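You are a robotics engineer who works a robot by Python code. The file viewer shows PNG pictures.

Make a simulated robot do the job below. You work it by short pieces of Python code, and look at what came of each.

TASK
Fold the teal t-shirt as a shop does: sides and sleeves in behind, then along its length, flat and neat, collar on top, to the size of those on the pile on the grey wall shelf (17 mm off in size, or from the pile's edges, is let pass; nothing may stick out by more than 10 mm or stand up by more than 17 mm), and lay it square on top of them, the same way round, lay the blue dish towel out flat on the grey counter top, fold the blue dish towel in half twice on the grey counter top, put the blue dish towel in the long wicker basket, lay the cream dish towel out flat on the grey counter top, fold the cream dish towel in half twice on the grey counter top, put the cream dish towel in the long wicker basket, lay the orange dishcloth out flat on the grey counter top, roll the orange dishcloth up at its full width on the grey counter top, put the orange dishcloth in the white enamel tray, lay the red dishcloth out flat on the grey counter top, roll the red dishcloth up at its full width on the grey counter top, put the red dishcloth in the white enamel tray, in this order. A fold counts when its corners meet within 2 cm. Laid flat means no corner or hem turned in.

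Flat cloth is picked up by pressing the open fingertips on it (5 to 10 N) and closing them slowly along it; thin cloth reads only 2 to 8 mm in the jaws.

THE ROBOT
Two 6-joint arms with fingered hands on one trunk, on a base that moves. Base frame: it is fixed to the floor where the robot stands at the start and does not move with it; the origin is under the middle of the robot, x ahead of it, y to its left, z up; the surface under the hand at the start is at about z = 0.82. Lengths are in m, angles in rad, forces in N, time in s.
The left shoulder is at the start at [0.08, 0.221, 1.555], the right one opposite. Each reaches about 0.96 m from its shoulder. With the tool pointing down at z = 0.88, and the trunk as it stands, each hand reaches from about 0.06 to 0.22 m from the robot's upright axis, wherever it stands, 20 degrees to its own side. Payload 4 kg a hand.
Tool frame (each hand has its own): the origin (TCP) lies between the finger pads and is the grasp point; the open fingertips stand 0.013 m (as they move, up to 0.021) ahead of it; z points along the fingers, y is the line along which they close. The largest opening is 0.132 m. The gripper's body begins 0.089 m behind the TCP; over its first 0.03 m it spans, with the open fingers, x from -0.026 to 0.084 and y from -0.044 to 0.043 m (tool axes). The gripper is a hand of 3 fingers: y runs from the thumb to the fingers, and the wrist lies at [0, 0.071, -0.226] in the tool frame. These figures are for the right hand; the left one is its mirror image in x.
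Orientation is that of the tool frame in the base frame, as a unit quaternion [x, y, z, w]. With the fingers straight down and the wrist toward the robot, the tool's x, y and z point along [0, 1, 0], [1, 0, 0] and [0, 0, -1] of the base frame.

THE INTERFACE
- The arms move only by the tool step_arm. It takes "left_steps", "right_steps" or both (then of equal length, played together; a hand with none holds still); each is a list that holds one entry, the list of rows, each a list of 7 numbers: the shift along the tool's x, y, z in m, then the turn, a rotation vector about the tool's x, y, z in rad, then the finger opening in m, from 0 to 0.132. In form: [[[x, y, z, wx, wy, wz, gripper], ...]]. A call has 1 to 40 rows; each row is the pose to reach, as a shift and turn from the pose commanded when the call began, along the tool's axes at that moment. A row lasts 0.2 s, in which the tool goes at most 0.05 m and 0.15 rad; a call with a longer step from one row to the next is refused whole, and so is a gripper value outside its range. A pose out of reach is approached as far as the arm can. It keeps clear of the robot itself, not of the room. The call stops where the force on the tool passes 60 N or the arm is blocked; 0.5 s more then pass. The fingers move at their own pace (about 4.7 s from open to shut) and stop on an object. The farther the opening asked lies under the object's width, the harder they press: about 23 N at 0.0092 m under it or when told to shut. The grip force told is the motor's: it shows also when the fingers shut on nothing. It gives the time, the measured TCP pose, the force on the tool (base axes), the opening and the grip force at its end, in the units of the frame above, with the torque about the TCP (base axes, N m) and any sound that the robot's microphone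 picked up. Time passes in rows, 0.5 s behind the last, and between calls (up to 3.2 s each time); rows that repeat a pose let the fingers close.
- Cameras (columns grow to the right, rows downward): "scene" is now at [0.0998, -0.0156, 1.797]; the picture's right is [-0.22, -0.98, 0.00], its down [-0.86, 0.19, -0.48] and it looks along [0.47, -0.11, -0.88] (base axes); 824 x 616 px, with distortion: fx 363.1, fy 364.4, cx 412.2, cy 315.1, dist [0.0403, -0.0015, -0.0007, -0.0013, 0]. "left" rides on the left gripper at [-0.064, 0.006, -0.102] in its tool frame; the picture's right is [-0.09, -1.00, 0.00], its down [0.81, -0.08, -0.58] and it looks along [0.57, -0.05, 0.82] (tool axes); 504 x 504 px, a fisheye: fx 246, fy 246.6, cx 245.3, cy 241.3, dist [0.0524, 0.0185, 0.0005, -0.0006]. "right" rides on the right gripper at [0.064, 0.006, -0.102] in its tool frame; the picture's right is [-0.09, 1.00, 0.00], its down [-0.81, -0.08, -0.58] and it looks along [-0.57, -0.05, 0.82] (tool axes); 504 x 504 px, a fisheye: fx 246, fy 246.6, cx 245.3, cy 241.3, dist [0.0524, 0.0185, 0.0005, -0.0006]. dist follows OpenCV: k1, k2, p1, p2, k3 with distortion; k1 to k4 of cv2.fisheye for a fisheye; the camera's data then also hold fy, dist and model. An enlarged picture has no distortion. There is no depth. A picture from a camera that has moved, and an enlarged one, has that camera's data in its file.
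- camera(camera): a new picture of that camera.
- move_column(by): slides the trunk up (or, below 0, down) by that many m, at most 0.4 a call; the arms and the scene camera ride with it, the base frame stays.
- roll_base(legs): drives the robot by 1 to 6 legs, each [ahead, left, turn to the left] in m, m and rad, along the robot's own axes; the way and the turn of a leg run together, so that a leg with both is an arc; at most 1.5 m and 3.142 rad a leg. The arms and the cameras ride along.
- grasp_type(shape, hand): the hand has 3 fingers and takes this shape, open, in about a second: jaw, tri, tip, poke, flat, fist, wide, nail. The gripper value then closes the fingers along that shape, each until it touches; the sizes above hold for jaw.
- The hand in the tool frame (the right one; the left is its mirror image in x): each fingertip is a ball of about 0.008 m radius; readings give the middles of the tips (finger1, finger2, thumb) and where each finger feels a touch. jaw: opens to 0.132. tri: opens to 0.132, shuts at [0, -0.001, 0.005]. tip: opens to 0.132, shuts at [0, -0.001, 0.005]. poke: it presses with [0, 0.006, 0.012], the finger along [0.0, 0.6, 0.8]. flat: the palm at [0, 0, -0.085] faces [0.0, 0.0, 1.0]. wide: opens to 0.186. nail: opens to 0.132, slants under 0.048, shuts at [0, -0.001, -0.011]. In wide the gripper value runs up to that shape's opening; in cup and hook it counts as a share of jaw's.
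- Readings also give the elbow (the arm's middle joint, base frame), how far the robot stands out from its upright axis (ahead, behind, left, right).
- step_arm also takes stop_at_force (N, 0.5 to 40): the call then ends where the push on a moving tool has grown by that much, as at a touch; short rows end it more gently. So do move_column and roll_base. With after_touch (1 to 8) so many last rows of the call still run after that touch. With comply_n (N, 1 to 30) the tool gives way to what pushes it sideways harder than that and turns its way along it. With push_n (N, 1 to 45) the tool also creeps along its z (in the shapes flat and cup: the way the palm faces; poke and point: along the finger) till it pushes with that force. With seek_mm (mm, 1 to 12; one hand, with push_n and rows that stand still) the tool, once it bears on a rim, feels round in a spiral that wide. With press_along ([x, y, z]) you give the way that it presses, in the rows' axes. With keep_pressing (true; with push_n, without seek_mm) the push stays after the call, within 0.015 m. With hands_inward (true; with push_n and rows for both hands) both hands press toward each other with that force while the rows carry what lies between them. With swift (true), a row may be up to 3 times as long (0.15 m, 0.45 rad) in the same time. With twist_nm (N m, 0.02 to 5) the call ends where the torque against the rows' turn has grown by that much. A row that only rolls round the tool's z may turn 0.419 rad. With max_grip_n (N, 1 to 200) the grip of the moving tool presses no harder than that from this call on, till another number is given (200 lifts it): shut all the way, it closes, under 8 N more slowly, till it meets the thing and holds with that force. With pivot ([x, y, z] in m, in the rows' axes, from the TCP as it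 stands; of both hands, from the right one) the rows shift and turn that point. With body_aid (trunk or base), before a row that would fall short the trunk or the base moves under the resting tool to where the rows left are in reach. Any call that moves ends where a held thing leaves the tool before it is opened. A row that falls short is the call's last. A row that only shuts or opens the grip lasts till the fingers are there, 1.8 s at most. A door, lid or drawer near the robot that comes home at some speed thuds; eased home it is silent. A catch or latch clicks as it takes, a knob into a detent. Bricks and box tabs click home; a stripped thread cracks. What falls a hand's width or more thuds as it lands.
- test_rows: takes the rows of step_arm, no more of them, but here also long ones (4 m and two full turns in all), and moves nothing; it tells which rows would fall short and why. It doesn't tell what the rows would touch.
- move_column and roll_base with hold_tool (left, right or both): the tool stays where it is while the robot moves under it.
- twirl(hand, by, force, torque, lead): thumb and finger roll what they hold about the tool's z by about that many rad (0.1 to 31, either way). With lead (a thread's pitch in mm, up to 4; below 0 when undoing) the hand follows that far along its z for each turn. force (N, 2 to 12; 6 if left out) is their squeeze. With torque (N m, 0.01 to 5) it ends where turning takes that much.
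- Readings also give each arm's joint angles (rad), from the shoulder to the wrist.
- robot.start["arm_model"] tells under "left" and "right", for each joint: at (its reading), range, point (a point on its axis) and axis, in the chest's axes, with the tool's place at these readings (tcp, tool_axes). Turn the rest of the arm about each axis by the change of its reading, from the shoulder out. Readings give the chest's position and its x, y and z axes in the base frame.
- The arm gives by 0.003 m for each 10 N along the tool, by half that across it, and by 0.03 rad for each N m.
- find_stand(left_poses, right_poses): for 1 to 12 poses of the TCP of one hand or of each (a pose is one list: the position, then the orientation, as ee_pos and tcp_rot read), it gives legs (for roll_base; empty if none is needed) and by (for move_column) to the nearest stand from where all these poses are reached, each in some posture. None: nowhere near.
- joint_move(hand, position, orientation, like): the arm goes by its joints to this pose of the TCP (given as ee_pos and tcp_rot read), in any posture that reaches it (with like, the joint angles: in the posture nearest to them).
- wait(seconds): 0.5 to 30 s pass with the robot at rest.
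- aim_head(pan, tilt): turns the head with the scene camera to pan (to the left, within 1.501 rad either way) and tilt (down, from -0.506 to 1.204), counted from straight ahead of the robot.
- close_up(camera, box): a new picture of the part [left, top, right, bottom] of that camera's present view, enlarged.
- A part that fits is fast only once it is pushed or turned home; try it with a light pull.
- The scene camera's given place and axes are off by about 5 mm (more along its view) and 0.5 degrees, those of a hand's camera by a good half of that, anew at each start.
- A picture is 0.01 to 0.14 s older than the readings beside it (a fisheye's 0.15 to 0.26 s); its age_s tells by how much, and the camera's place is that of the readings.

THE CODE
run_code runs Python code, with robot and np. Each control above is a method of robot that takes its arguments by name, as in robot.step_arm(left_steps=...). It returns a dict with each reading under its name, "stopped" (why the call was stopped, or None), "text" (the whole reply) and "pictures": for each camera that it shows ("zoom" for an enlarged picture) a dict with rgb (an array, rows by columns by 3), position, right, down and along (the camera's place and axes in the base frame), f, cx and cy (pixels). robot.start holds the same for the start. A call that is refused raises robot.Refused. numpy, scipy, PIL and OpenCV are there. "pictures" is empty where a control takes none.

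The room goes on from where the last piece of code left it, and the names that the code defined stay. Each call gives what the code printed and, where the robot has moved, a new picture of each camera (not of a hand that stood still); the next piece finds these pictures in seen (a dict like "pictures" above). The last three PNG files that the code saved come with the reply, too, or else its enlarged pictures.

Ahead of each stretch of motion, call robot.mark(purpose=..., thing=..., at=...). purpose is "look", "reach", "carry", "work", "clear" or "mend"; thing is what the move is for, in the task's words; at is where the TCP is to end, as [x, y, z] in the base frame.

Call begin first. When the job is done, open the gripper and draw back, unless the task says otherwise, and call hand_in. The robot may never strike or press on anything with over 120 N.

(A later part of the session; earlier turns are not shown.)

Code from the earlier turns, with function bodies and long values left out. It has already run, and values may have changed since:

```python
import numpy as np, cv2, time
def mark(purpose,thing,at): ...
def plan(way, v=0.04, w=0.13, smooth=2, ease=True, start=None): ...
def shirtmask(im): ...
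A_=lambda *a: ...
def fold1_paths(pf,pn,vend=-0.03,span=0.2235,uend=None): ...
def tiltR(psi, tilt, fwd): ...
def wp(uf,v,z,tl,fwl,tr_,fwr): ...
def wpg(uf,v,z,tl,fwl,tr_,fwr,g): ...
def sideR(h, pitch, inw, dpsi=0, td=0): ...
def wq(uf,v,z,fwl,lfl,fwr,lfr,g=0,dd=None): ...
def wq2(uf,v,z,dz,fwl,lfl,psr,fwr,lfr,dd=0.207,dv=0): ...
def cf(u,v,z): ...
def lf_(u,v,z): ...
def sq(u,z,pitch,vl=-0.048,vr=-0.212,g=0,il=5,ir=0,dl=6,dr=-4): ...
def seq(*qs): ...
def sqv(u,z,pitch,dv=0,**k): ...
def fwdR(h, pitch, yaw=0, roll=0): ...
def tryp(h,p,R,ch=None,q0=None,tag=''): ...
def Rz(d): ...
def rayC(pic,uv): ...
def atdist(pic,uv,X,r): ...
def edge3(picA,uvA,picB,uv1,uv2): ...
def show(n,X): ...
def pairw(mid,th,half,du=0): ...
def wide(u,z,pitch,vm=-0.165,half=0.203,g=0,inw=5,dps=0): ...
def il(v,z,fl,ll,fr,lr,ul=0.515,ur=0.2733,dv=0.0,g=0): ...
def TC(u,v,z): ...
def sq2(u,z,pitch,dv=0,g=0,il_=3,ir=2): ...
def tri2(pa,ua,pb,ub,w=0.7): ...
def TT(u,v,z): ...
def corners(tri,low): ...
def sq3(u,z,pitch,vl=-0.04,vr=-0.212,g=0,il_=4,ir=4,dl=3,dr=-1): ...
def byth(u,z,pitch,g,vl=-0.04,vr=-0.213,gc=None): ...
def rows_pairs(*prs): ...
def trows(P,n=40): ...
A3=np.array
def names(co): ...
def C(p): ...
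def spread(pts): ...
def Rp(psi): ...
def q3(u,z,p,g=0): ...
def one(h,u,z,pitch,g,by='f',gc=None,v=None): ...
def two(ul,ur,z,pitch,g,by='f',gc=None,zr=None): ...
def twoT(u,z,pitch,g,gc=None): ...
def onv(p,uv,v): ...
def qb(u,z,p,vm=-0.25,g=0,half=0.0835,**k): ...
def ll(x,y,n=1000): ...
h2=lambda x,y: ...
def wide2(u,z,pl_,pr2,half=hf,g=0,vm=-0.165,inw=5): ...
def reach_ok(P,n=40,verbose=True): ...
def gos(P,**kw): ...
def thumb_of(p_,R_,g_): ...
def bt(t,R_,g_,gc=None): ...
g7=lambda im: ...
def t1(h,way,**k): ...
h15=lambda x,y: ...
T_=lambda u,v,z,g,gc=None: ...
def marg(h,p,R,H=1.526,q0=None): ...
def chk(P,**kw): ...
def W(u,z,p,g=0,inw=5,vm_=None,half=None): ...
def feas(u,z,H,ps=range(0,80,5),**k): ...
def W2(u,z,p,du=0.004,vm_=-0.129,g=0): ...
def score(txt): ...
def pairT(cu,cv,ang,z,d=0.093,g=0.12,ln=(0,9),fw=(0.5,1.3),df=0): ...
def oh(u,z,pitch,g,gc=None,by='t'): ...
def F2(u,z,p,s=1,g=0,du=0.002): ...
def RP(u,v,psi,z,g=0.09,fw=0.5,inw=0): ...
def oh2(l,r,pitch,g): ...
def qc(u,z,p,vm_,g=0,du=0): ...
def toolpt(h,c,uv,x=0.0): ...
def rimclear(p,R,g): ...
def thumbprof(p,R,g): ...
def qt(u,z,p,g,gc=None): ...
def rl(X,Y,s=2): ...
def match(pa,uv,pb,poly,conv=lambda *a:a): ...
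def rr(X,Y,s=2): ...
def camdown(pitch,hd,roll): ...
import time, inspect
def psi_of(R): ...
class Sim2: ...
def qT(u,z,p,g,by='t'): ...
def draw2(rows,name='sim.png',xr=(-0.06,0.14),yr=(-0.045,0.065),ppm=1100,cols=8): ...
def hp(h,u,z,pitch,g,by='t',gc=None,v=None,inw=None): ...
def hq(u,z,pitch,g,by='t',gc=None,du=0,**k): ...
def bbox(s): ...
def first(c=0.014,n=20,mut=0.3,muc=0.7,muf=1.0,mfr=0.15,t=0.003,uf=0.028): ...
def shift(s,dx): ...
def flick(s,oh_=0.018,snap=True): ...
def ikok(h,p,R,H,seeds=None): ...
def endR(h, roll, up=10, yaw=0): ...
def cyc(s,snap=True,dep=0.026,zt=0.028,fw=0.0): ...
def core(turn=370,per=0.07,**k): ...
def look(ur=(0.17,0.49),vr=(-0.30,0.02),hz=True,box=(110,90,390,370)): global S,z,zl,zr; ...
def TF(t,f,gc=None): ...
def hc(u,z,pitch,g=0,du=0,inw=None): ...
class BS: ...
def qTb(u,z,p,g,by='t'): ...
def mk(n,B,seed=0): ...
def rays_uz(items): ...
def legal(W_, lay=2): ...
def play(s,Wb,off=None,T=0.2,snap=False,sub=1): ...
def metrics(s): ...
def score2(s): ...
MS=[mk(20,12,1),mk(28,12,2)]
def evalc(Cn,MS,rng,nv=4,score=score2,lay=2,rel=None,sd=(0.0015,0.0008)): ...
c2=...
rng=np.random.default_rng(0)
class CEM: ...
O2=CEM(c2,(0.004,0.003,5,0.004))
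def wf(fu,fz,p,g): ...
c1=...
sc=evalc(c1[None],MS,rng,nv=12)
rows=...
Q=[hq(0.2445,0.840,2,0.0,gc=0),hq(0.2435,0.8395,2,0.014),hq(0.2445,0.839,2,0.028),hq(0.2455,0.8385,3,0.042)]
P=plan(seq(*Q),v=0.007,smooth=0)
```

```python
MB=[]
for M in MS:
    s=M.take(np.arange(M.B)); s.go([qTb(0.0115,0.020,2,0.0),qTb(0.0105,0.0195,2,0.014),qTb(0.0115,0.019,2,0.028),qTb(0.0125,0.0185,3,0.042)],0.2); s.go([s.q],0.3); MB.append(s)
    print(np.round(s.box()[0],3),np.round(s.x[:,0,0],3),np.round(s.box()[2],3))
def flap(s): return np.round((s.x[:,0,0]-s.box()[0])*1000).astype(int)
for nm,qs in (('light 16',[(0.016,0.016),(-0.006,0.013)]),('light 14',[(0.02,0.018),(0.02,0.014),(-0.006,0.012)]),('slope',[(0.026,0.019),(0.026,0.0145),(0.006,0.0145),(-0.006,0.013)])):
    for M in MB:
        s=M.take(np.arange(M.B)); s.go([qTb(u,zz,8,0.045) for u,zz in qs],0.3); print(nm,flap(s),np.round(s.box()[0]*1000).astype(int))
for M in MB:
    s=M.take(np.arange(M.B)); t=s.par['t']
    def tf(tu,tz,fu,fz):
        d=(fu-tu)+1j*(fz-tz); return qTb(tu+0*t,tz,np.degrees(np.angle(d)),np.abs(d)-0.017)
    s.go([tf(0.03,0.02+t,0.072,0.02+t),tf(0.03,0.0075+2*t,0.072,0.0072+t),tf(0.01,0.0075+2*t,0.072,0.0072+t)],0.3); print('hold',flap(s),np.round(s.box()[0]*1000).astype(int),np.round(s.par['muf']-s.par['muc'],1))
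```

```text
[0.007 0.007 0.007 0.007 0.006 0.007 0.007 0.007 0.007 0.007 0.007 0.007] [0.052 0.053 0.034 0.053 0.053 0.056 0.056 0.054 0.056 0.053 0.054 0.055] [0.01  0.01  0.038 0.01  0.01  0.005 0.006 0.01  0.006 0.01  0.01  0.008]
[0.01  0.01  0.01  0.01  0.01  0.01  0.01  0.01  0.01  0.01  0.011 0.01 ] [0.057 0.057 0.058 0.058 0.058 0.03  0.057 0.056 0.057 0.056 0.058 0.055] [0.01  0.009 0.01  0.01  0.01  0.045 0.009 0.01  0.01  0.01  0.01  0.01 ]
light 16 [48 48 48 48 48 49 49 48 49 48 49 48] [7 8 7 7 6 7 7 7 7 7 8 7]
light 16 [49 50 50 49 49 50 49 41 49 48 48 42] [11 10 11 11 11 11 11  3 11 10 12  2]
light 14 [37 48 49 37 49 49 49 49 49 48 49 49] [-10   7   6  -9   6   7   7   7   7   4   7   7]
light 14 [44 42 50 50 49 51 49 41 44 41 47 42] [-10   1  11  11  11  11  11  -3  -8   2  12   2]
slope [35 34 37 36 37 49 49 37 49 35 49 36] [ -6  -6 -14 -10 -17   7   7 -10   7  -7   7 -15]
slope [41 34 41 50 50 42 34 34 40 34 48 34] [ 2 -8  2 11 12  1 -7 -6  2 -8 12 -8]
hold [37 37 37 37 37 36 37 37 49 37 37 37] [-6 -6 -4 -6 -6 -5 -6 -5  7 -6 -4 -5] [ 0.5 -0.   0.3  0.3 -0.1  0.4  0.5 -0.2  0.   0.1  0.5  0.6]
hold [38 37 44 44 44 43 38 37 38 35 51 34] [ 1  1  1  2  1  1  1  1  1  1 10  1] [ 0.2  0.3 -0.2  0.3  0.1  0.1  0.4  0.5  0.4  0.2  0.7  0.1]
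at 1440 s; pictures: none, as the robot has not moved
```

```python
def tfb(tu,tz,fu,fz):
    d=(A3(fu)-A3(tu))+1j*(A3(fz)-A3(tz)); return qTb(tu,tz,np.degrees(np.angle(d)),np.maximum(np.abs(d)-0.018,-0.001))
def shorten(s,d=0.02,snap=False):
    t=s.par['t']; a=s.box()[0]; u0=a+0.023
    s.go([tfb(u0,0.02+t,0.072,0.02+t),tfb(u0,0.0073+2*t,0.072,0.0072+t),tfb(u0-d,0.0073+2*t,0.072,0.0072+t)],0.25,False)
    s.go([tfb(u0-d,0.0073+2*t,0.05,0.014+t)],0.2,False)
    hem=s.x[:,0,0]; f=np.maximum(hem-0.007,u0-d+0.017)
    s.go([tfb(u0-d,0.0078+2*t,f,0.010+2*t),tfb(u0-d-0.002,0.0085+2*t,f,0.007+2*t)],0.2,snap)
    return f
def edge_turn(s,f,lay,snap=False,r=0.018,fw=0.014):
    t=s.par['t']; zf=0.0068+lay*t; o=0*t; g0=lay*t*0.6-0.003
    s.go([qTb(f,zf,0,0.03,'f'),qTb(0.5*f+0.003,zf,18,0.035,'f'),qTb(0.004+o,zf,42,0.035,'f'),qTb(0.003+o,zf,62,0.026,'f')],0.2,snap)
    s.go([qTb(-0.0135+o,-0.010,54,0.014),qTb(-0.012+o,0.002,46,g0),qTb(-0.008+o,r*0.8,25,g0),qTb(0.004+o,r+0.003,3,g0),qTb(0.004+fw+o,r,0,g0),qTb(0.008+fw+o,r+0.002,2,0.028),qTb(0.02+fw+o,r+0.002,4,0.04)],0.2,snap)
    q=s.q.copy(); q[:,1]+=0.04; s.go([q],0.2); s.go([q],0.25,snap)
rows=[]; MC=[]
for M in MB:
    s=M.take(np.nonzero(M.box()[2]<0.02)[0]); f=shorten(s,snap=True); edge_turn(s,f,2,True); MC.append(s)
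    wd,neg,used=metrics(s); print(np.round(wd),np.round(used,3),np.round(s.box()[1]-s.box()[0],3),np.round(s.box()[2],3))
    rows+=[[s.frames(i)[k] for k in (1,2,4,5,6,7,8,9,10,11,12,13)] for i in range(5)]
draw2(rows,xr=(-0.04,0.085),yr=(-0.025,0.05),ppm=1150,cols=12)
```

```text
[360. 183. 360. 360. 360. 360. 360. 185. 359. 371. 360.] [0.062 0.05  0.062 0.05  0.062 0.062 0.062 0.075 0.062 0.062 0.062] [0.036 0.048 0.024 0.023 0.037 0.036 0.028 0.029 0.035 0.031 0.035] [0.019 0.013 0.016 0.019 0.017 0.016 0.017 0.017 0.02  0.016 0.02 ]
[180. 180. 365. 367. 359. 180. 180. 180. 180. 359. 180.] [0.061 0.061 0.079 0.061 0.07  0.053 0.061 0.061 0.061 0.07  0.061] [0.058 0.055 0.037 0.029 0.038 0.051 0.059 0.053 0.058 0.036 0.053] [0.011 0.01  0.019 0.019 0.021 0.012 0.012 0.011 0.011 0.022 0.01 ]
at 1440 s; pictures: sim.png
```

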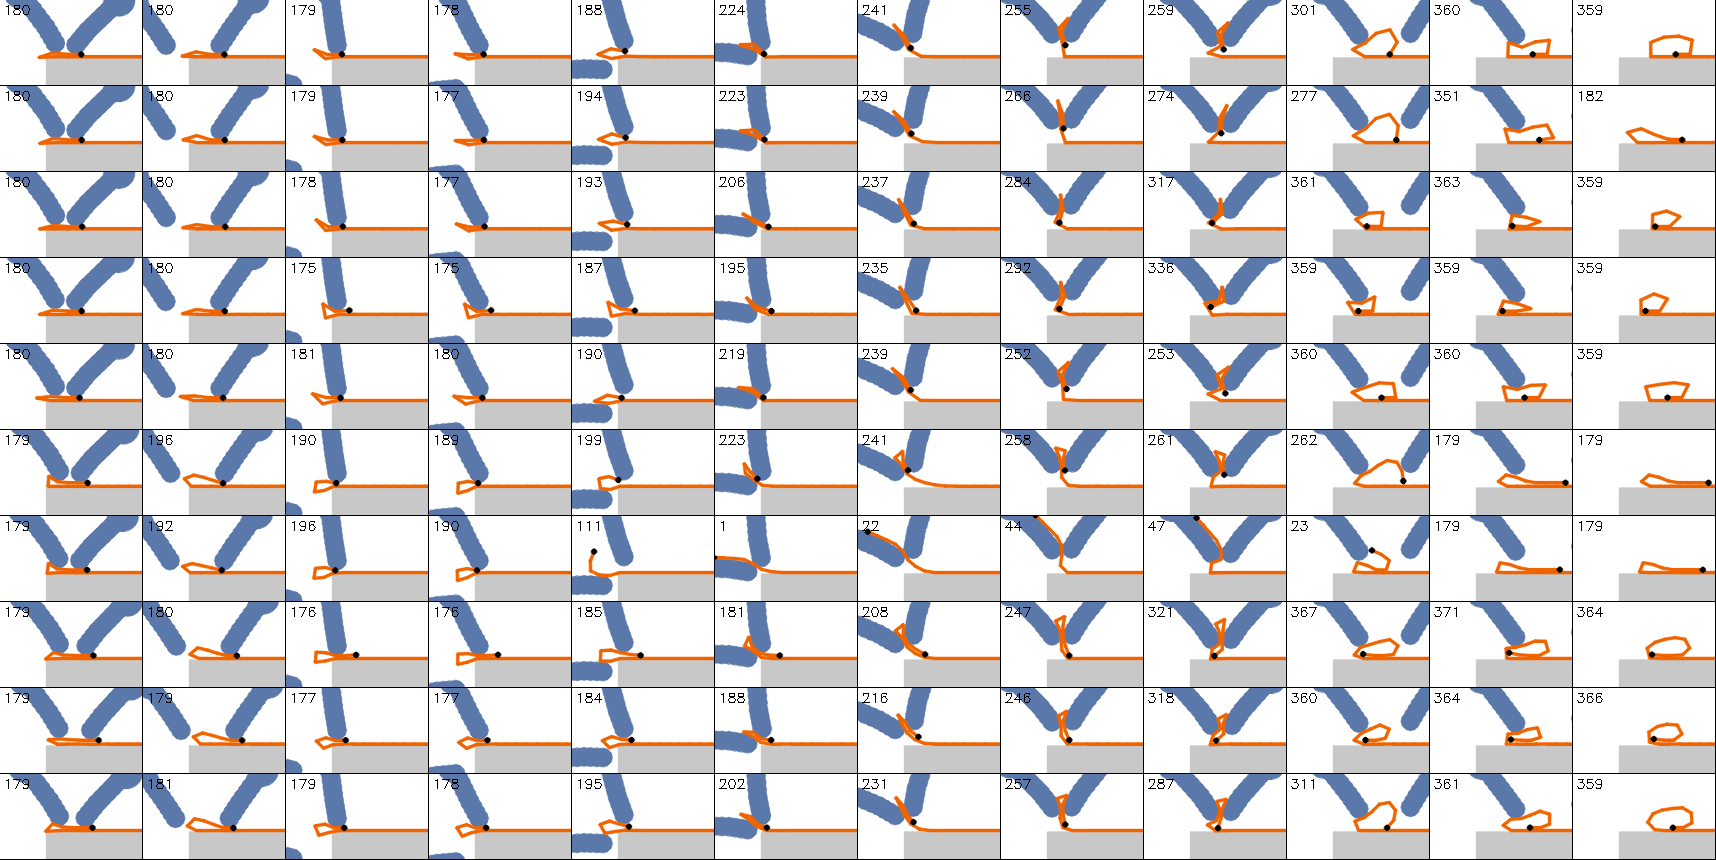

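```python
def mk2(n,B,seed,back=0.0):
    M=mk(n,B,seed); M.go([(0.024-back,0.0245,2,-0.001)],0.15); M.go([qTb(0.0115-back,0.020,2,0.0),qTb(0.0125-back,0.019,2,0.028),qTb(0.0125,0.0185,3,0.045)],0.2); M.go([M.q],0.3)
    k=np.nonzero((M.box()[2]<0.02)&(M.wind()>170))[0]; return M.take(k)
MB=[mk2(n,14,n,0.006) for n in (18,22,27)]
for s in MB: print(flap(s),np.round(s.box()[0]*1000))
def pre(s,m=0.023):
    t=s.par['t']; zf=0.0065+2*t; f=s.box()[0]+m; o=0*t
    s.go([qTb(f,0.024,3,0.03,'f'),qTb(f,zf,5,0.035,'f'),qTb(0.5*f+0.002,zf,18,0.035,'f'),qTb(0.003+o,zf,42,0.035,'f'),qTb(0.002+o,zf,62,0.026,'f')],0.2,False)
    s.go([qTb(-0.0135+o,-0.010,54,0.014),qTb(-0.0125+o,0.002,46,0.0)],0.2,True); return s
MD=[pre(M.take(np.arange(M.B)),np.linspace(0.021,0.028,M.B)) for M in MB]
c3=A3([(-0.008,0.02,25,0.001),(0.004,0.028,3,0.001),(0.018,0.024,0,0.001),(0.026,0.018,0,0.001),(0.028,0.019,2,0.028),(0.04,0.018,4,0.04)])
print(np.round(evalc(c3[None],MD,rng,nv=11),1))
O3=CEM(c3,np.array([(0.004,0.003,5,0)]*4+[(0.004,0.003,3,0.004)]*2)); O3.run(MD,90,N=40,nv=3)
print(np.round(O3.m,4)); print(np.round(evalc(O3.m[None],MD,rng,nv=11),1))
rows=[]
for M in MD:
    s=M.take(np.arange(0,M.B,4)); s.fr=[(s.x.copy(),s.q.copy(),s.wind())]; play(s,legal(np.repeat(O3.m[None],s.B,0)),snap=True); rows+=[s.frames(i) for i in range(3)]
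draw2(rows,xr=(-0.04,0.1),yr=(-0.015,0.05),ppm=1400,cols=8)
```

```text
[] []
[43 44 43 44 44 42 44 44 42 45 44 44 44 44] [ 3.  6.  4.  5.  6.  4. 13. 13.  4. 14. 13.  4.  4. 14.]
[47 44 46 46 46 46 48 46 47 47 47 47 48 47] [11.  8. 12. 12. 12. 12. 11. 12. 11. 12. 12. 12. 11. 12.]
Traceback (most recent call last):
  File "code629", line 12, in <module>
    print(np.round(evalc(c3[None],MD,rng,nv=11),1))
                   ~~~~~^^^^^^^^^^^^^^^^^^^^^^^
  File "code623", line 25, in evalc
    pick=rng.choice(M.B,nv,replace=False); idx=np.tile(pick,len(Cn)); s=M.take(idx)
ValueError: a must be a positive integer unless no samples are taken
at 1440 s; pictures: none, as the robot has not moved
```

```python
MB=MB[1:]; MD=MD[1:]
print(np.round(evalc(c3[None],MD,rng,nv=14),1))
O3=CEM(c3,np.array([(0.004,0.003,5,0)]*4+[(0.004,0.003,3,0.004)]*2)); O3.run(MD,80,N=40,nv=4)
print(np.round(O3.m,4)); print(np.round(evalc(O3.m[None],MD,rng,nv=14),1))
rows=[]
for M in MD:
    s=M.take(np.arange(0,M.B,3)); s.fr=[(s.x.copy(),s.q.copy(),s.wind())]; play(s,legal(np.repeat(O3.m[None],s.B,0)),snap=True); rows+=[s.frames(i) for i in range(5)]
draw2(rows,xr=(-0.04,0.1),yr=(-0.015,0.05),ppm=1400,cols=8)
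```

```text
[[ 2.2  2.3  2.4  1.8  2.1  2.7  2.5  0.6  2.8  2.3  2.5  0.5 -0.  -0.   1.7  0.6  0.1 -0.2  2.6 -0.2  0.5  0.5 -0.   0.5  0.1  2.6  0.   2.8]]
[(1.58, 1.53, 1.97), (2.02, 1.74, 2.06), (2.19, 2.04, 2.27), (1.9, 1.8, 2.14), (2.46, 2.18, 2.56), (2.06, 1.7, 2.18), (1.51, 1.48, 1.86), (2.03, 1.87, 2.14), (2.25, 2.06, 2.38), (1.31, 1.2, 1.83), (1.8, 1.68, 2.16), (2.11, 1.65, 2.11)]
[[-0.0149  0.0223 32.7162  0.001 ]
 [ 0.0001  0.0324 19.1199  0.001 ]
 [ 0.0203  0.0255  4.6625  0.001 ]
 [ 0.0273  0.017   2.7125  0.001 ]
 [ 0.0278  0.0207  3.5146  0.0258]
 [ 0.0358  0.0249  5.3391  0.0281]]
[[ 2.3 -0.1  2.3  2.3  2.1  2.1  1.8  2.3  2.1  2.4  2.3  2.7  2.3  2.7  0.1  1.7  2.2  2.5  2.5  2.2  2.5  1.7  0.1  2.2  0.   2.5  2.5  2.5]]
at 1440 s; pictures: sim.png
```

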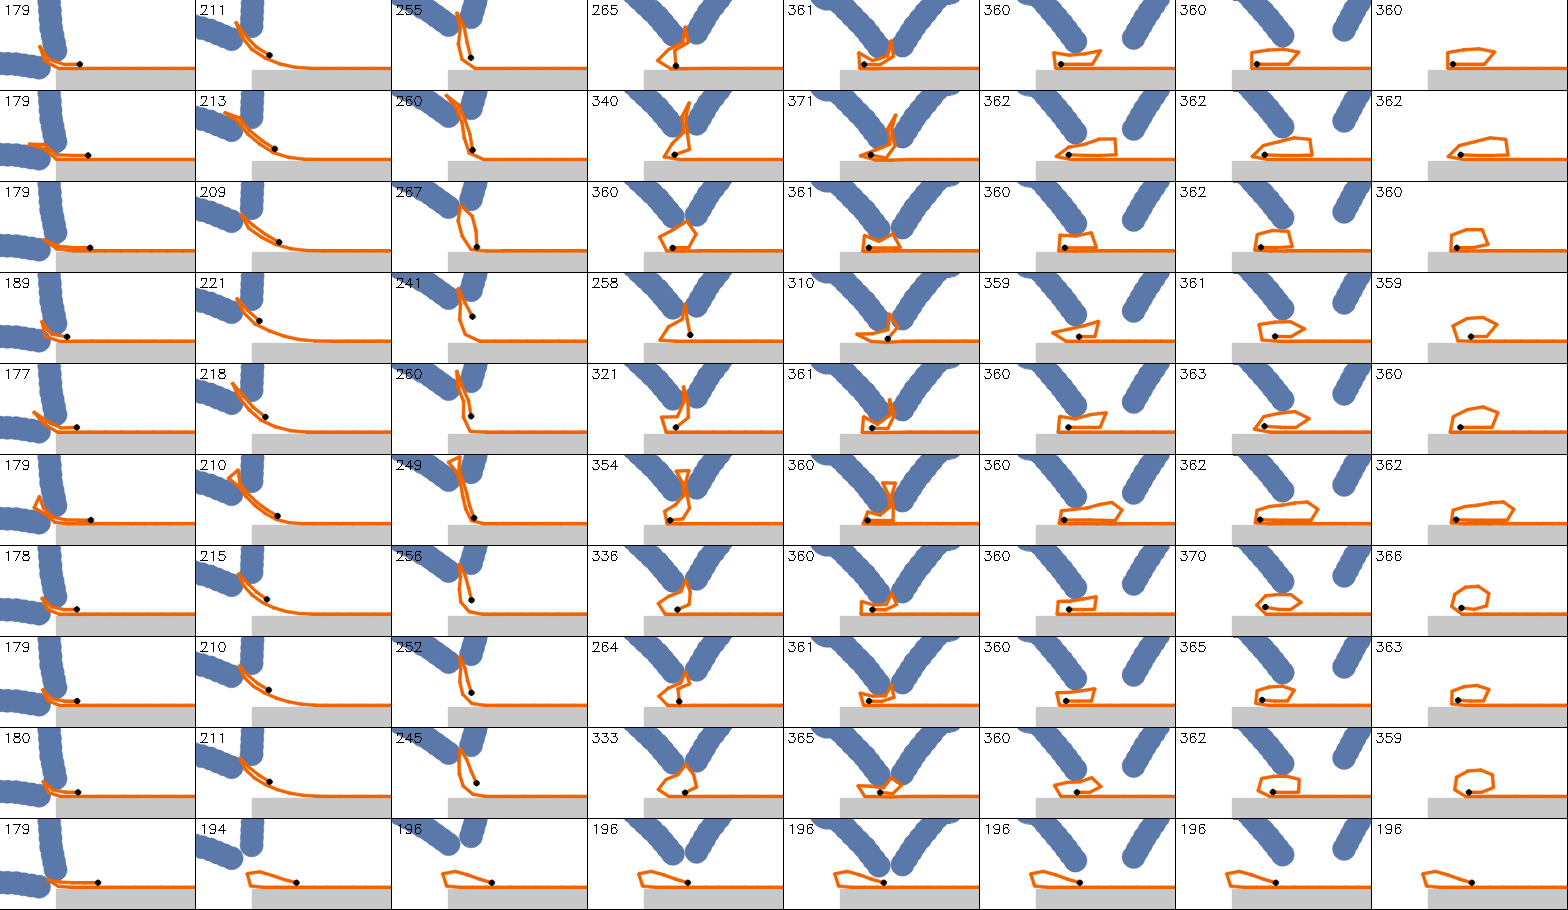

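```python
VL,VR=-0.061,-0.221
Q=[hq(0.289,0.8455,3,0.042,'f'),hq(0.271,0.8415,4,0.040,'f'),hq(0.267,0.8312,6,0.040,'f'),hq(0.2565,0.8308,16,0.040,'f'),hq(0.2435,0.8305,34,0.040,'f'),hq(0.2395,0.830,50,0.036,'f'),hq(0.239,0.830,60,0.032,'f')]
P=plan(seq(*Q),v=0.008,w=0.08,smooth=0)
print(len(P['left']))
mark('work','orange dishcloth',tuple(P['right'][-1][0]))
gos(P); look()
```

```text
18
 chk left n 18 err 0.0001 [] jmargin 0.23 dq 0.15 clear 0.034 fknuckle/counter@5 q [-1.43 -0.32  1.26 -0.45 -0.87  1.69]
 chk right n 18 err 0.0001 [] jmargin 0.09 dq 0.25 clear 0.034 fknuckle/counter@5 q [-0.8  -0.55  1.38 -0.28 -0.51  0.83]
 arms apart 0.016 cam/cam@2
left [ 0.222  -0.0606  0.8119] psi -0 z [ 0.86 -0.14 -0.49] F [-0.7 -0.2  1.1] w 0.0326 g 0.0 q [-1.45 -0.32  1.26 -0.45 -0.87  1.71]
right [ 0.2225 -0.2221  0.8117] psi -0 z [ 0.86  0.14 -0.49] F [-1.3  0.3 -0.3] w 0.0331 g 0.0 q [-0.84 -0.55  1.38 -0.32 -0.52  0.9 ]
chest [-0.0417 -0.0684  1.5831] hd -5.1 t 1444.4 stopped None
left [[0.2397, -0.0494, 0.8294], [0.2367, -0.0732, 0.8311], [0.213, -0.0611, 0.7882]]
right [[0.2374, -0.2095, 0.8309], [0.2401, -0.2333, 0.8292], [0.2135, -0.2215, 0.788]]
at 1444 s; pictures: scene, right, left, o.png, h.png
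```

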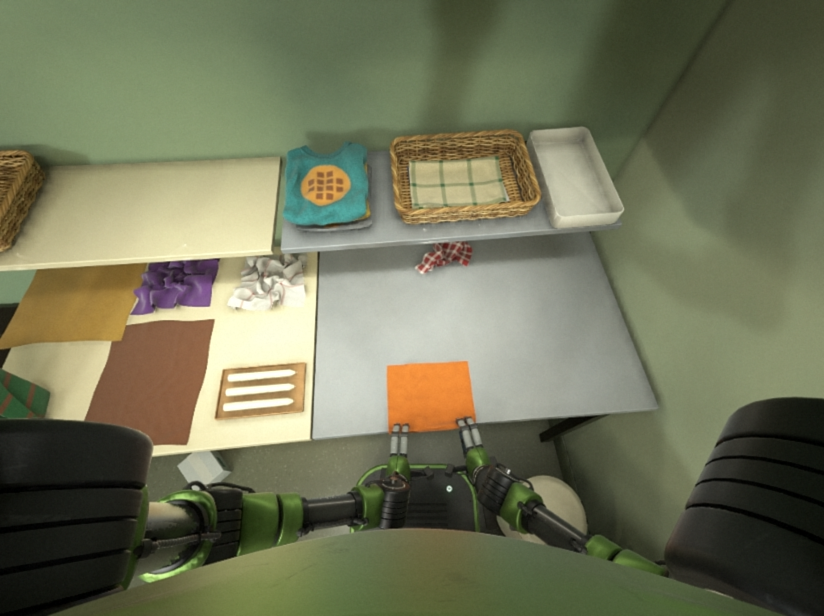

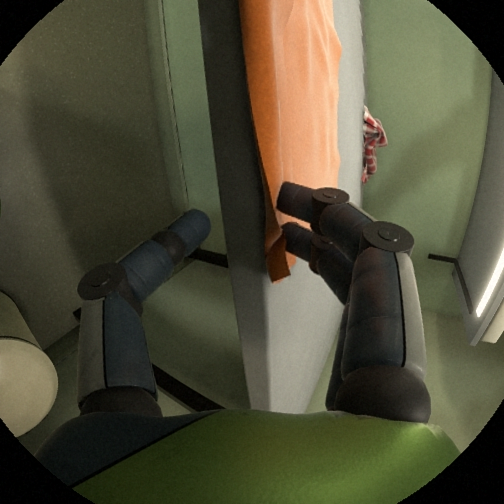

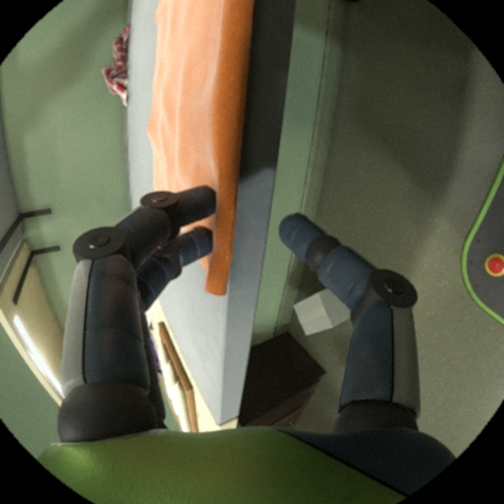

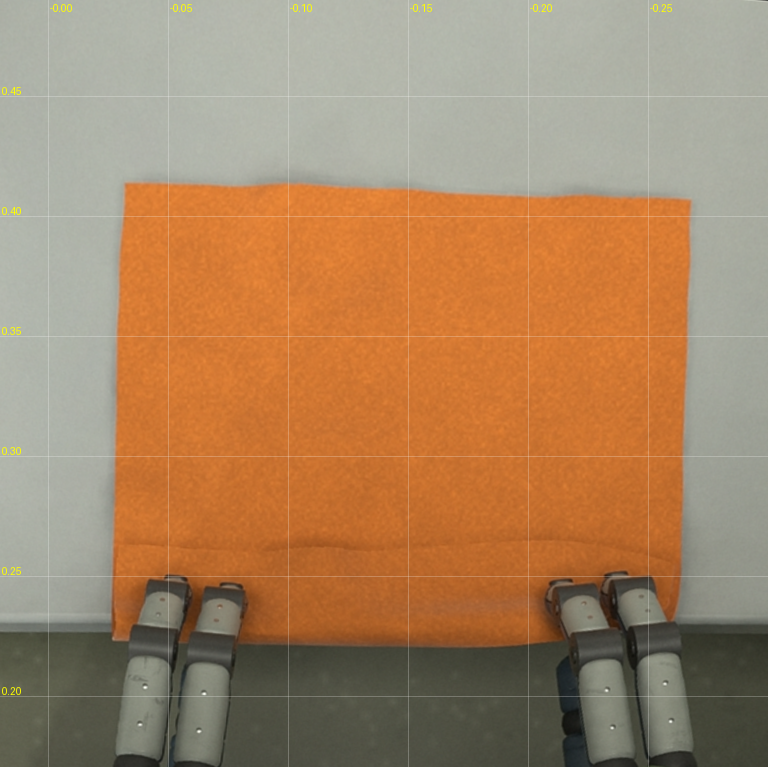

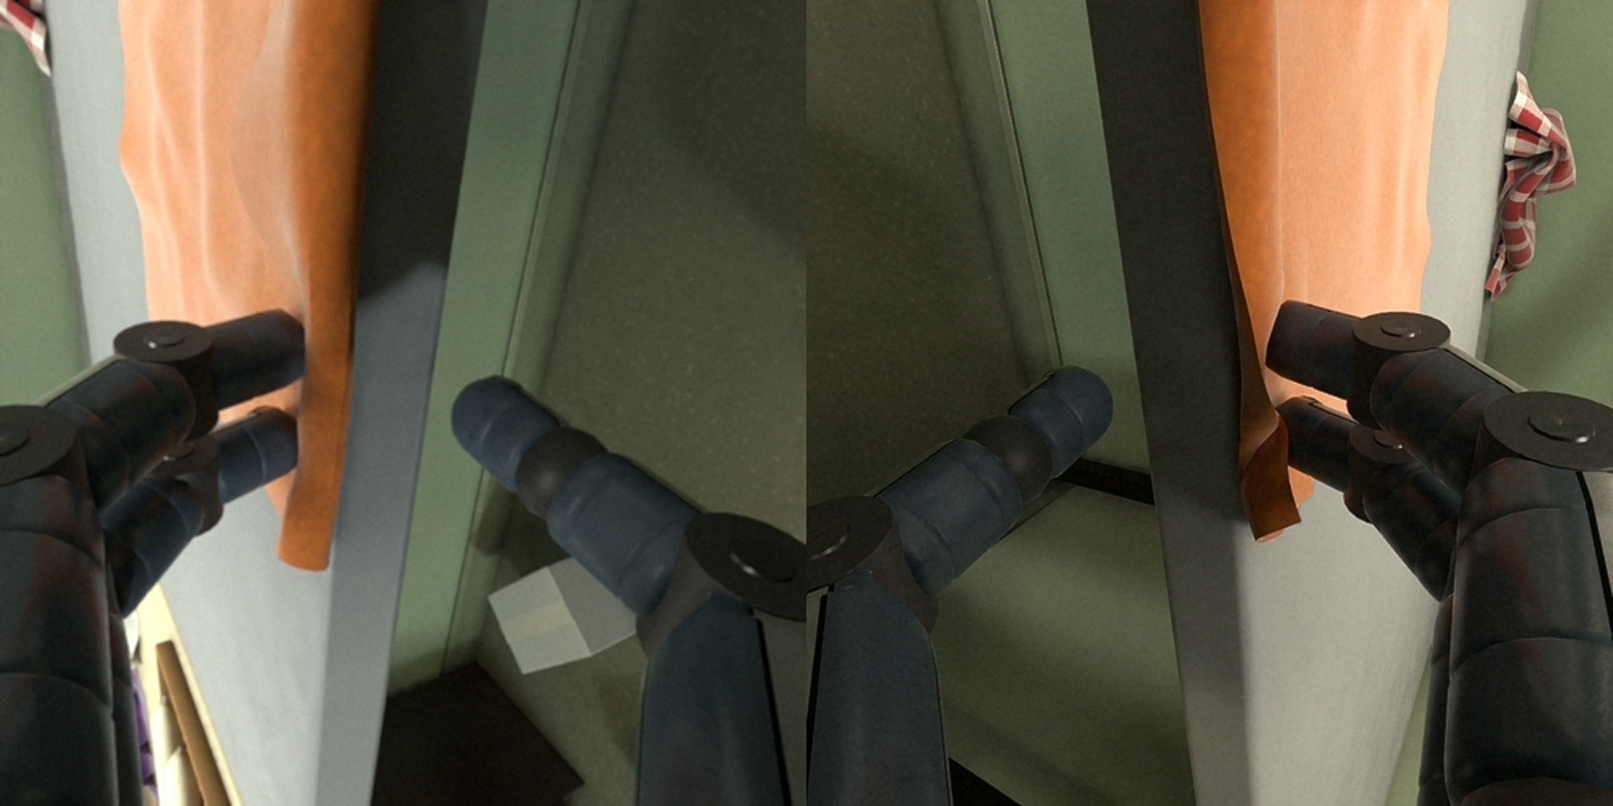

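```python
Q=[TF((0.2165,0.792),(0.2355,0.8298)),TF((0.2185,0.802),(0.2325,0.8292)),TF((0.2188,0.813),(0.231,0.8312)),TF((0.2205,0.8215),(0.2315,0.8345),0)]
P=plan(seq(*Q),v=0.005,w=0.07,smooth=0)
P={h:P[h]+[P[h][-1]]*2 for h in P}
print(len(P['left']),[round(x[2],3) for x in P['left']])
mark('reach','orange dishcloth',tuple(P['right'][-1][0]))
gos(P); look()
```

```text
7 [0.023, 0.012, 0.007, 0.003, 0.0, 0.0, 0.0]
 chk left n 7 err 0.0000 [] jmargin 0.39 dq 0.14 clear 0.038 tknuckle/counter@1 q [-1.24 -0.38  1.47 -0.16 -0.95  1.31]
 chk right n 7 err 0.0001 [] jmargin 0.57 dq 0.28 clear 0.038 tknuckle/counter@1 q [-0.55 -0.58  1.57  0.03 -0.8   0.35]
 arms apart 0.016 cam/cam@1
left [ 0.2233 -0.0603  0.8311] psi -0 z [ 0.76 -0.14 -0.64] F [-0.2 -0.4  1.9] w 0.0 g 6.4 q [-1.25 -0.39  1.48 -0.17 -0.96  1.32]
right [ 0.2228 -0.221   0.8308] psi 0 z [ 0.76  0.14 -0.64] F [-0.4  1.4  0.6] w 0.0 g 5.0 q [-0.58 -0.58  1.57  0.02 -0.8   0.38]
chest [-0.042  -0.0679  1.5832] hd -5.1 t 1446.4 stopped None
left [[0.2336, -0.0492, 0.833], [0.2309, -0.073, 0.8351], [0.2206, -0.0608, 0.8217]]
right [[0.2305, -0.2084, 0.8348], [0.233, -0.2322, 0.8326], [0.22, -0.2205, 0.8214]]
at 1447 s; pictures: scene, right, left, o.png, h.png
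```

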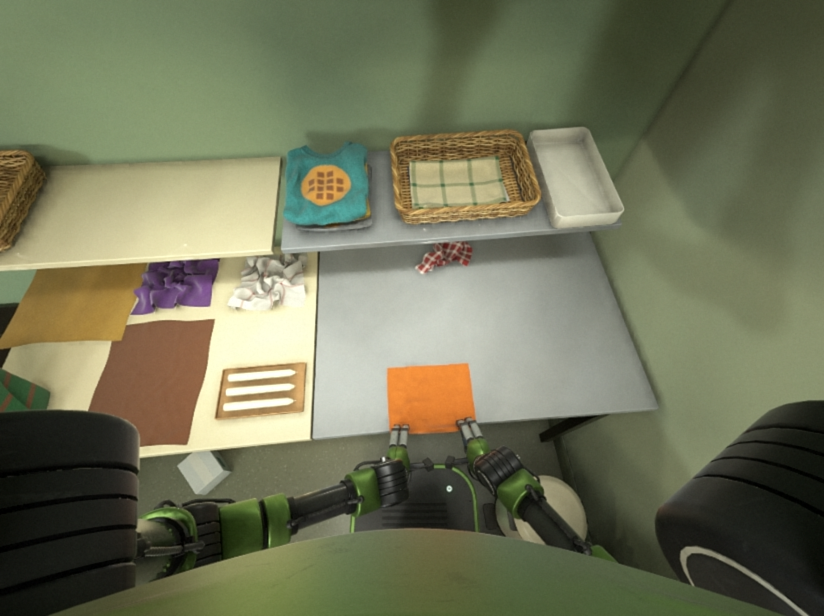

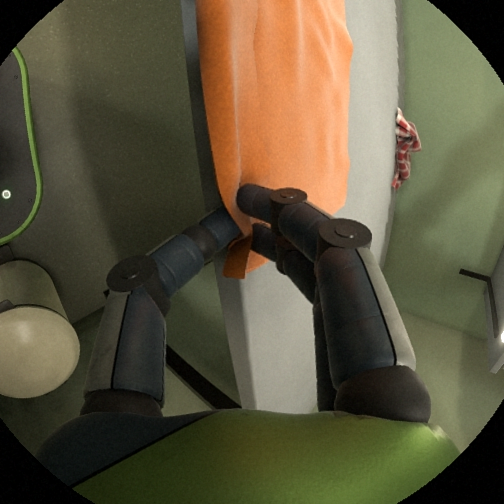

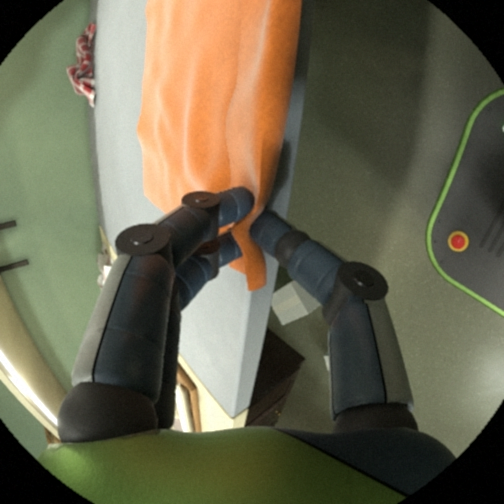

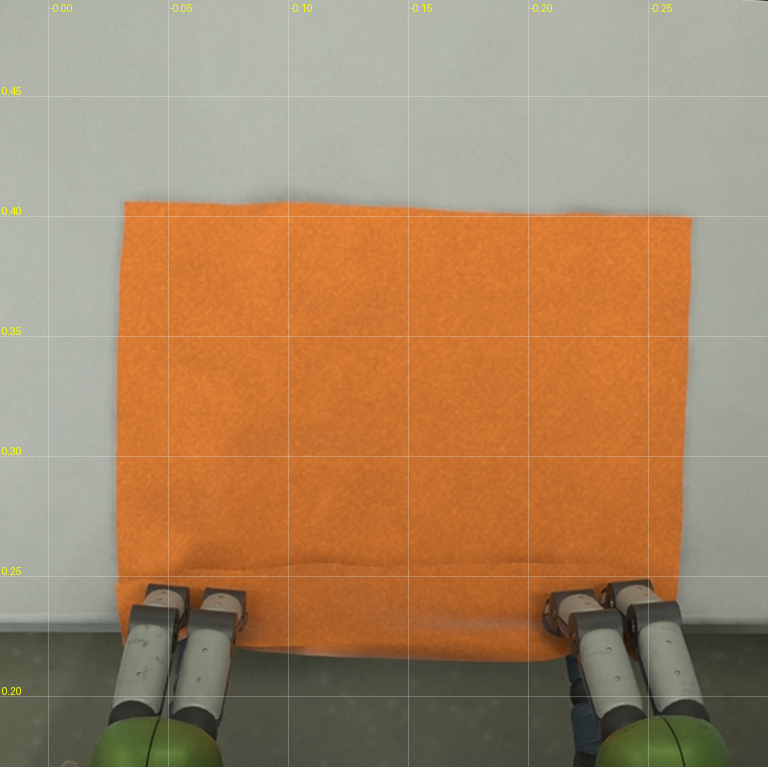

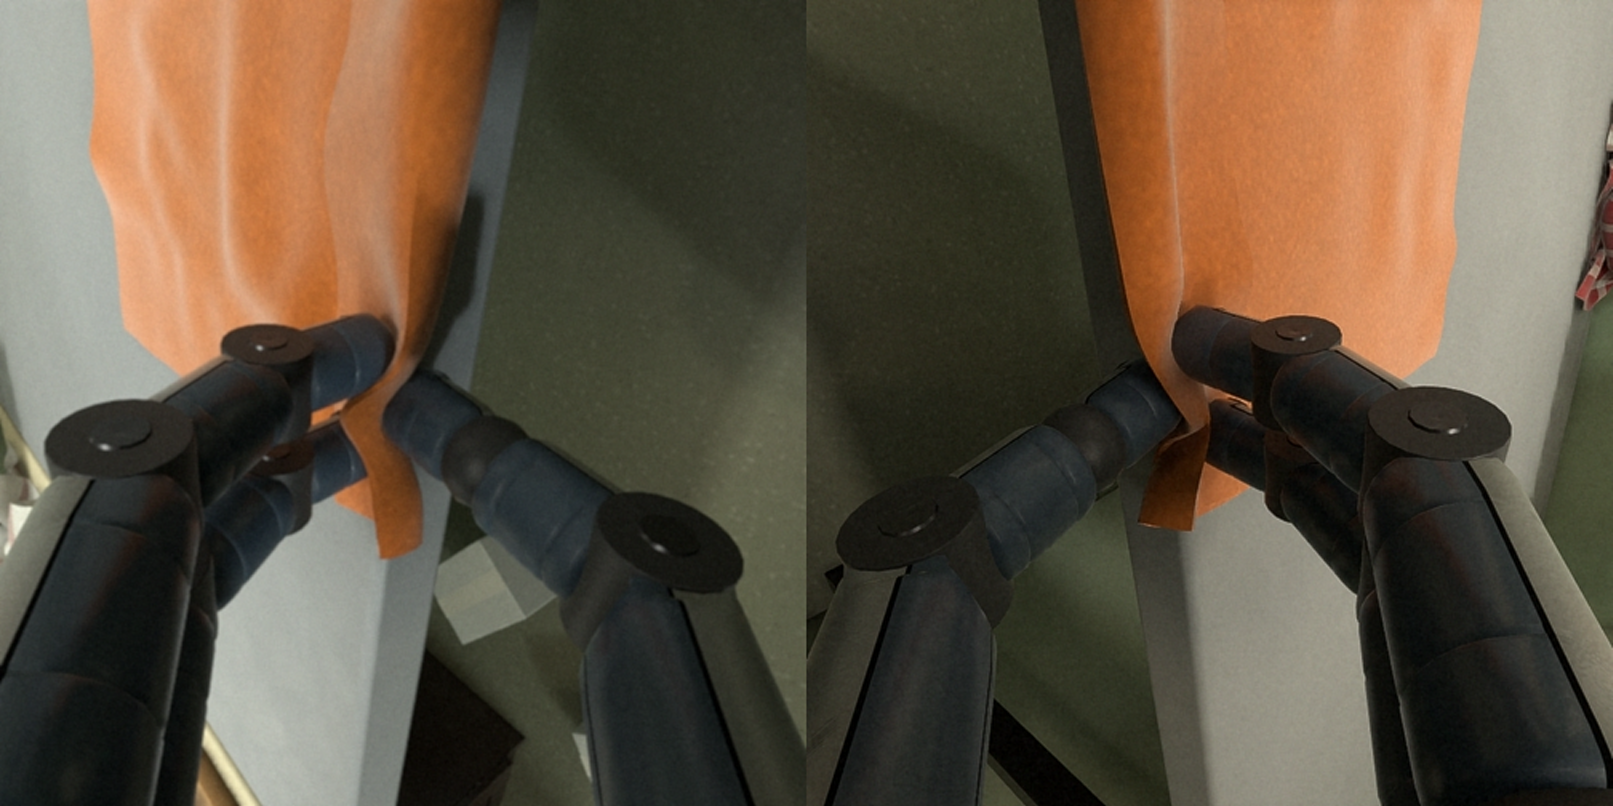

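```python
VL,VR=-0.060,-0.222
Q=[hq(0.2205,0.832,42,0),hq(0.2195,0.844,32,0),hq(0.232,0.854,18,0),hq(0.247,0.850,7,0)]
P=plan(seq(*Q),v=0.007,w=0.08,smooth=1)
mark('work','orange dishcloth',tuple(P['right'][-1][0]))
gos(P); look()
```

```text
chk left n 11 err 0.0000 [] jmargin 0.27 dq 0.13 clear 0.042 tknuckle/counter@0 q [-0.53 -0.16  1.48  0.42 -1.74  0.54]
 chk right n 11 err 0.0000 [] jmargin 0.13 dq 0.13 clear 0.042 tknuckle/counter@0 q [-0.23 -0.19  1.51  0.19 -1.87  0.09]
 arms apart 0.016 cam/cam@0
left [ 0.256  -0.0591  0.8548] psi -0 z [ 0.12 -0.14 -0.98] F [-0.3 -2.6 -0.4] w 0.0 g 8.9 q [-0.53 -0.17  1.49  0.42 -1.74  0.54]
right [ 0.2561 -0.2221  0.8554] psi -0 z [ 0.12  0.14 -0.98] F [ 0.   1.8 -0.3] w 0.0 g 9.2 q [-0.24 -0.2   1.52  0.2  -1.87  0.09]
chest [-0.0408 -0.0679  1.5831] hd -5.1 t 1449.5 stopped None
left [[0.2647, -0.048, 0.8492], [0.2643, -0.0717, 0.8525], [0.2475, -0.0597, 0.8498]]
right [[0.2644, -0.2095, 0.8531], [0.2648, -0.2333, 0.8498], [0.2476, -0.2215, 0.8504]]
at 1450 s; pictures: scene, right, left, o.png, h.png
```

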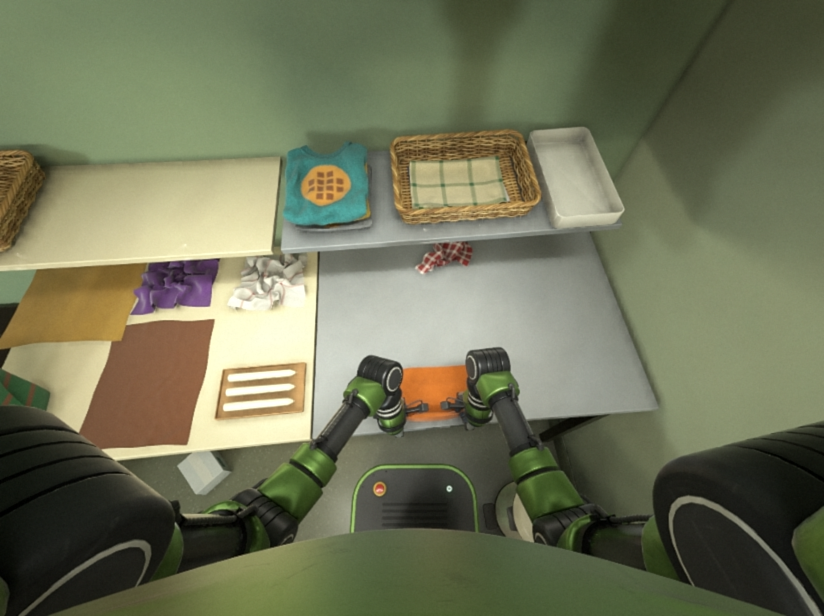

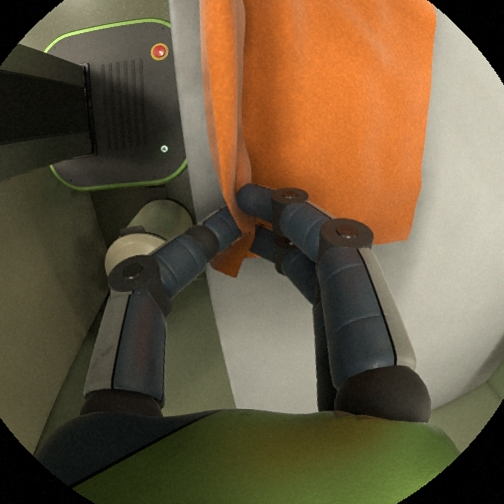

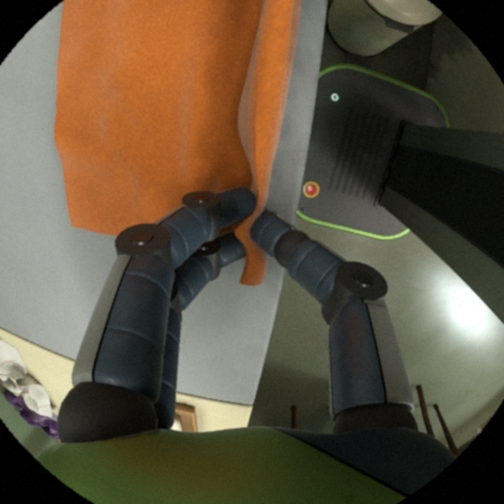

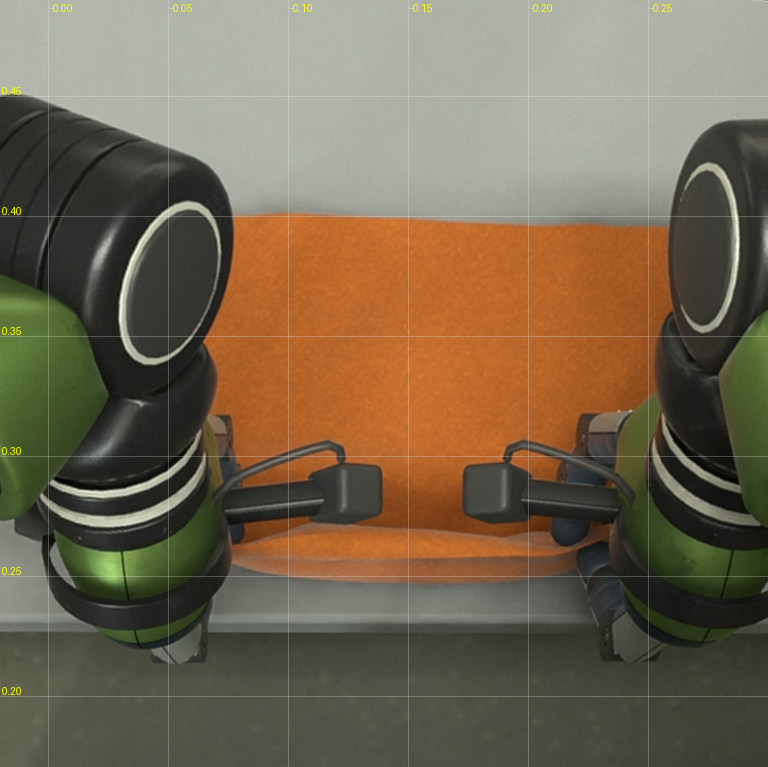

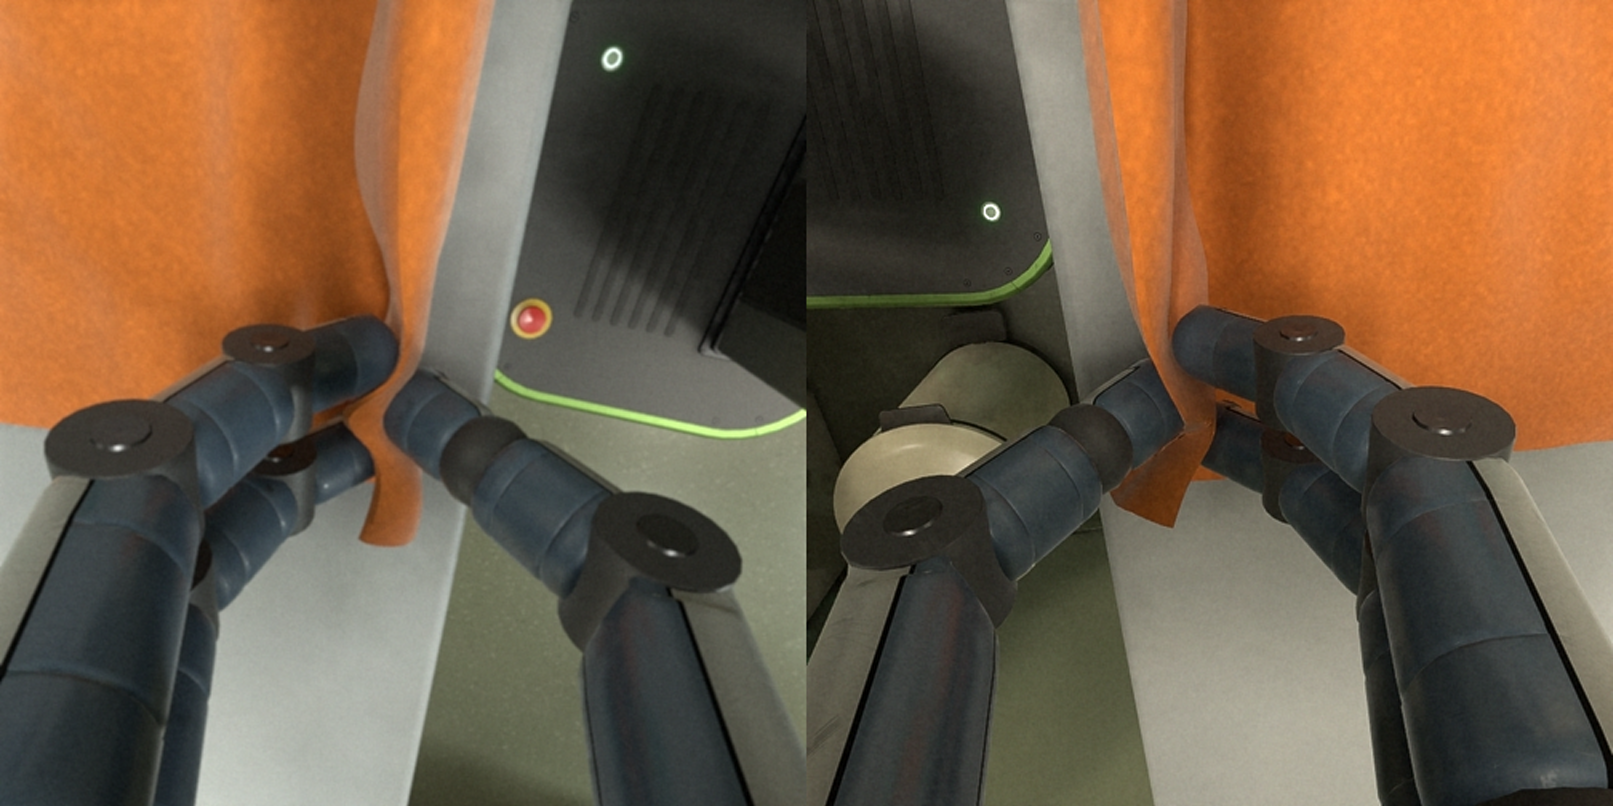

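```python
Q=[hq(0.258,0.850,3,0),hq(0.270,0.8455,1,0),hq(0.278,0.838,1,0)]
P=plan(seq(*Q),v=0.006,w=0.08,smooth=1)
gos(P); look()
```

```text
chk left n 7 err 0.0001 [] jmargin 0.19 dq 0.04 clear 0.037 tknuckle/counter@6 q [-0.44 -0.02  1.27  0.43 -1.8   0.46]
 chk right n 7 err 0.0001 [] jmargin 0.06 dq 0.05 clear 0.037 tknuckle/counter@6 q [-0.21 -0.03  1.29  0.19 -1.93  0.07]
 arms apart 0.018 cam/cam@0
left [ 0.2862 -0.0595  0.8422] psi 0 z [ 0.02 -0.14 -0.99] F [-0.3 -2.9 -0.2] w 0.0 g 9.1 q [-0.44 -0.03  1.29  0.44 -1.8   0.47]
right [ 0.2871 -0.2228  0.8414] psi -0 z [ 0.02  0.14 -0.99] F [0.3 2.8 1.5] w 0.0 g 8.7 q [-0.21 -0.04  1.3   0.2  -1.92  0.07]
chest [-0.04   -0.0681  1.5831] hd -5.1 t 1452.0 stopped None
left [[0.2943, -0.0482, 0.8358], [0.2943, -0.072, 0.839], [0.2773, -0.0601, 0.8381]]
right [[0.2952, -0.2102, 0.8383], [0.2952, -0.2339, 0.8349], [0.2782, -0.2222, 0.8373]]
at 1452 s; pictures: scene, right, left, o.png, h.png
```

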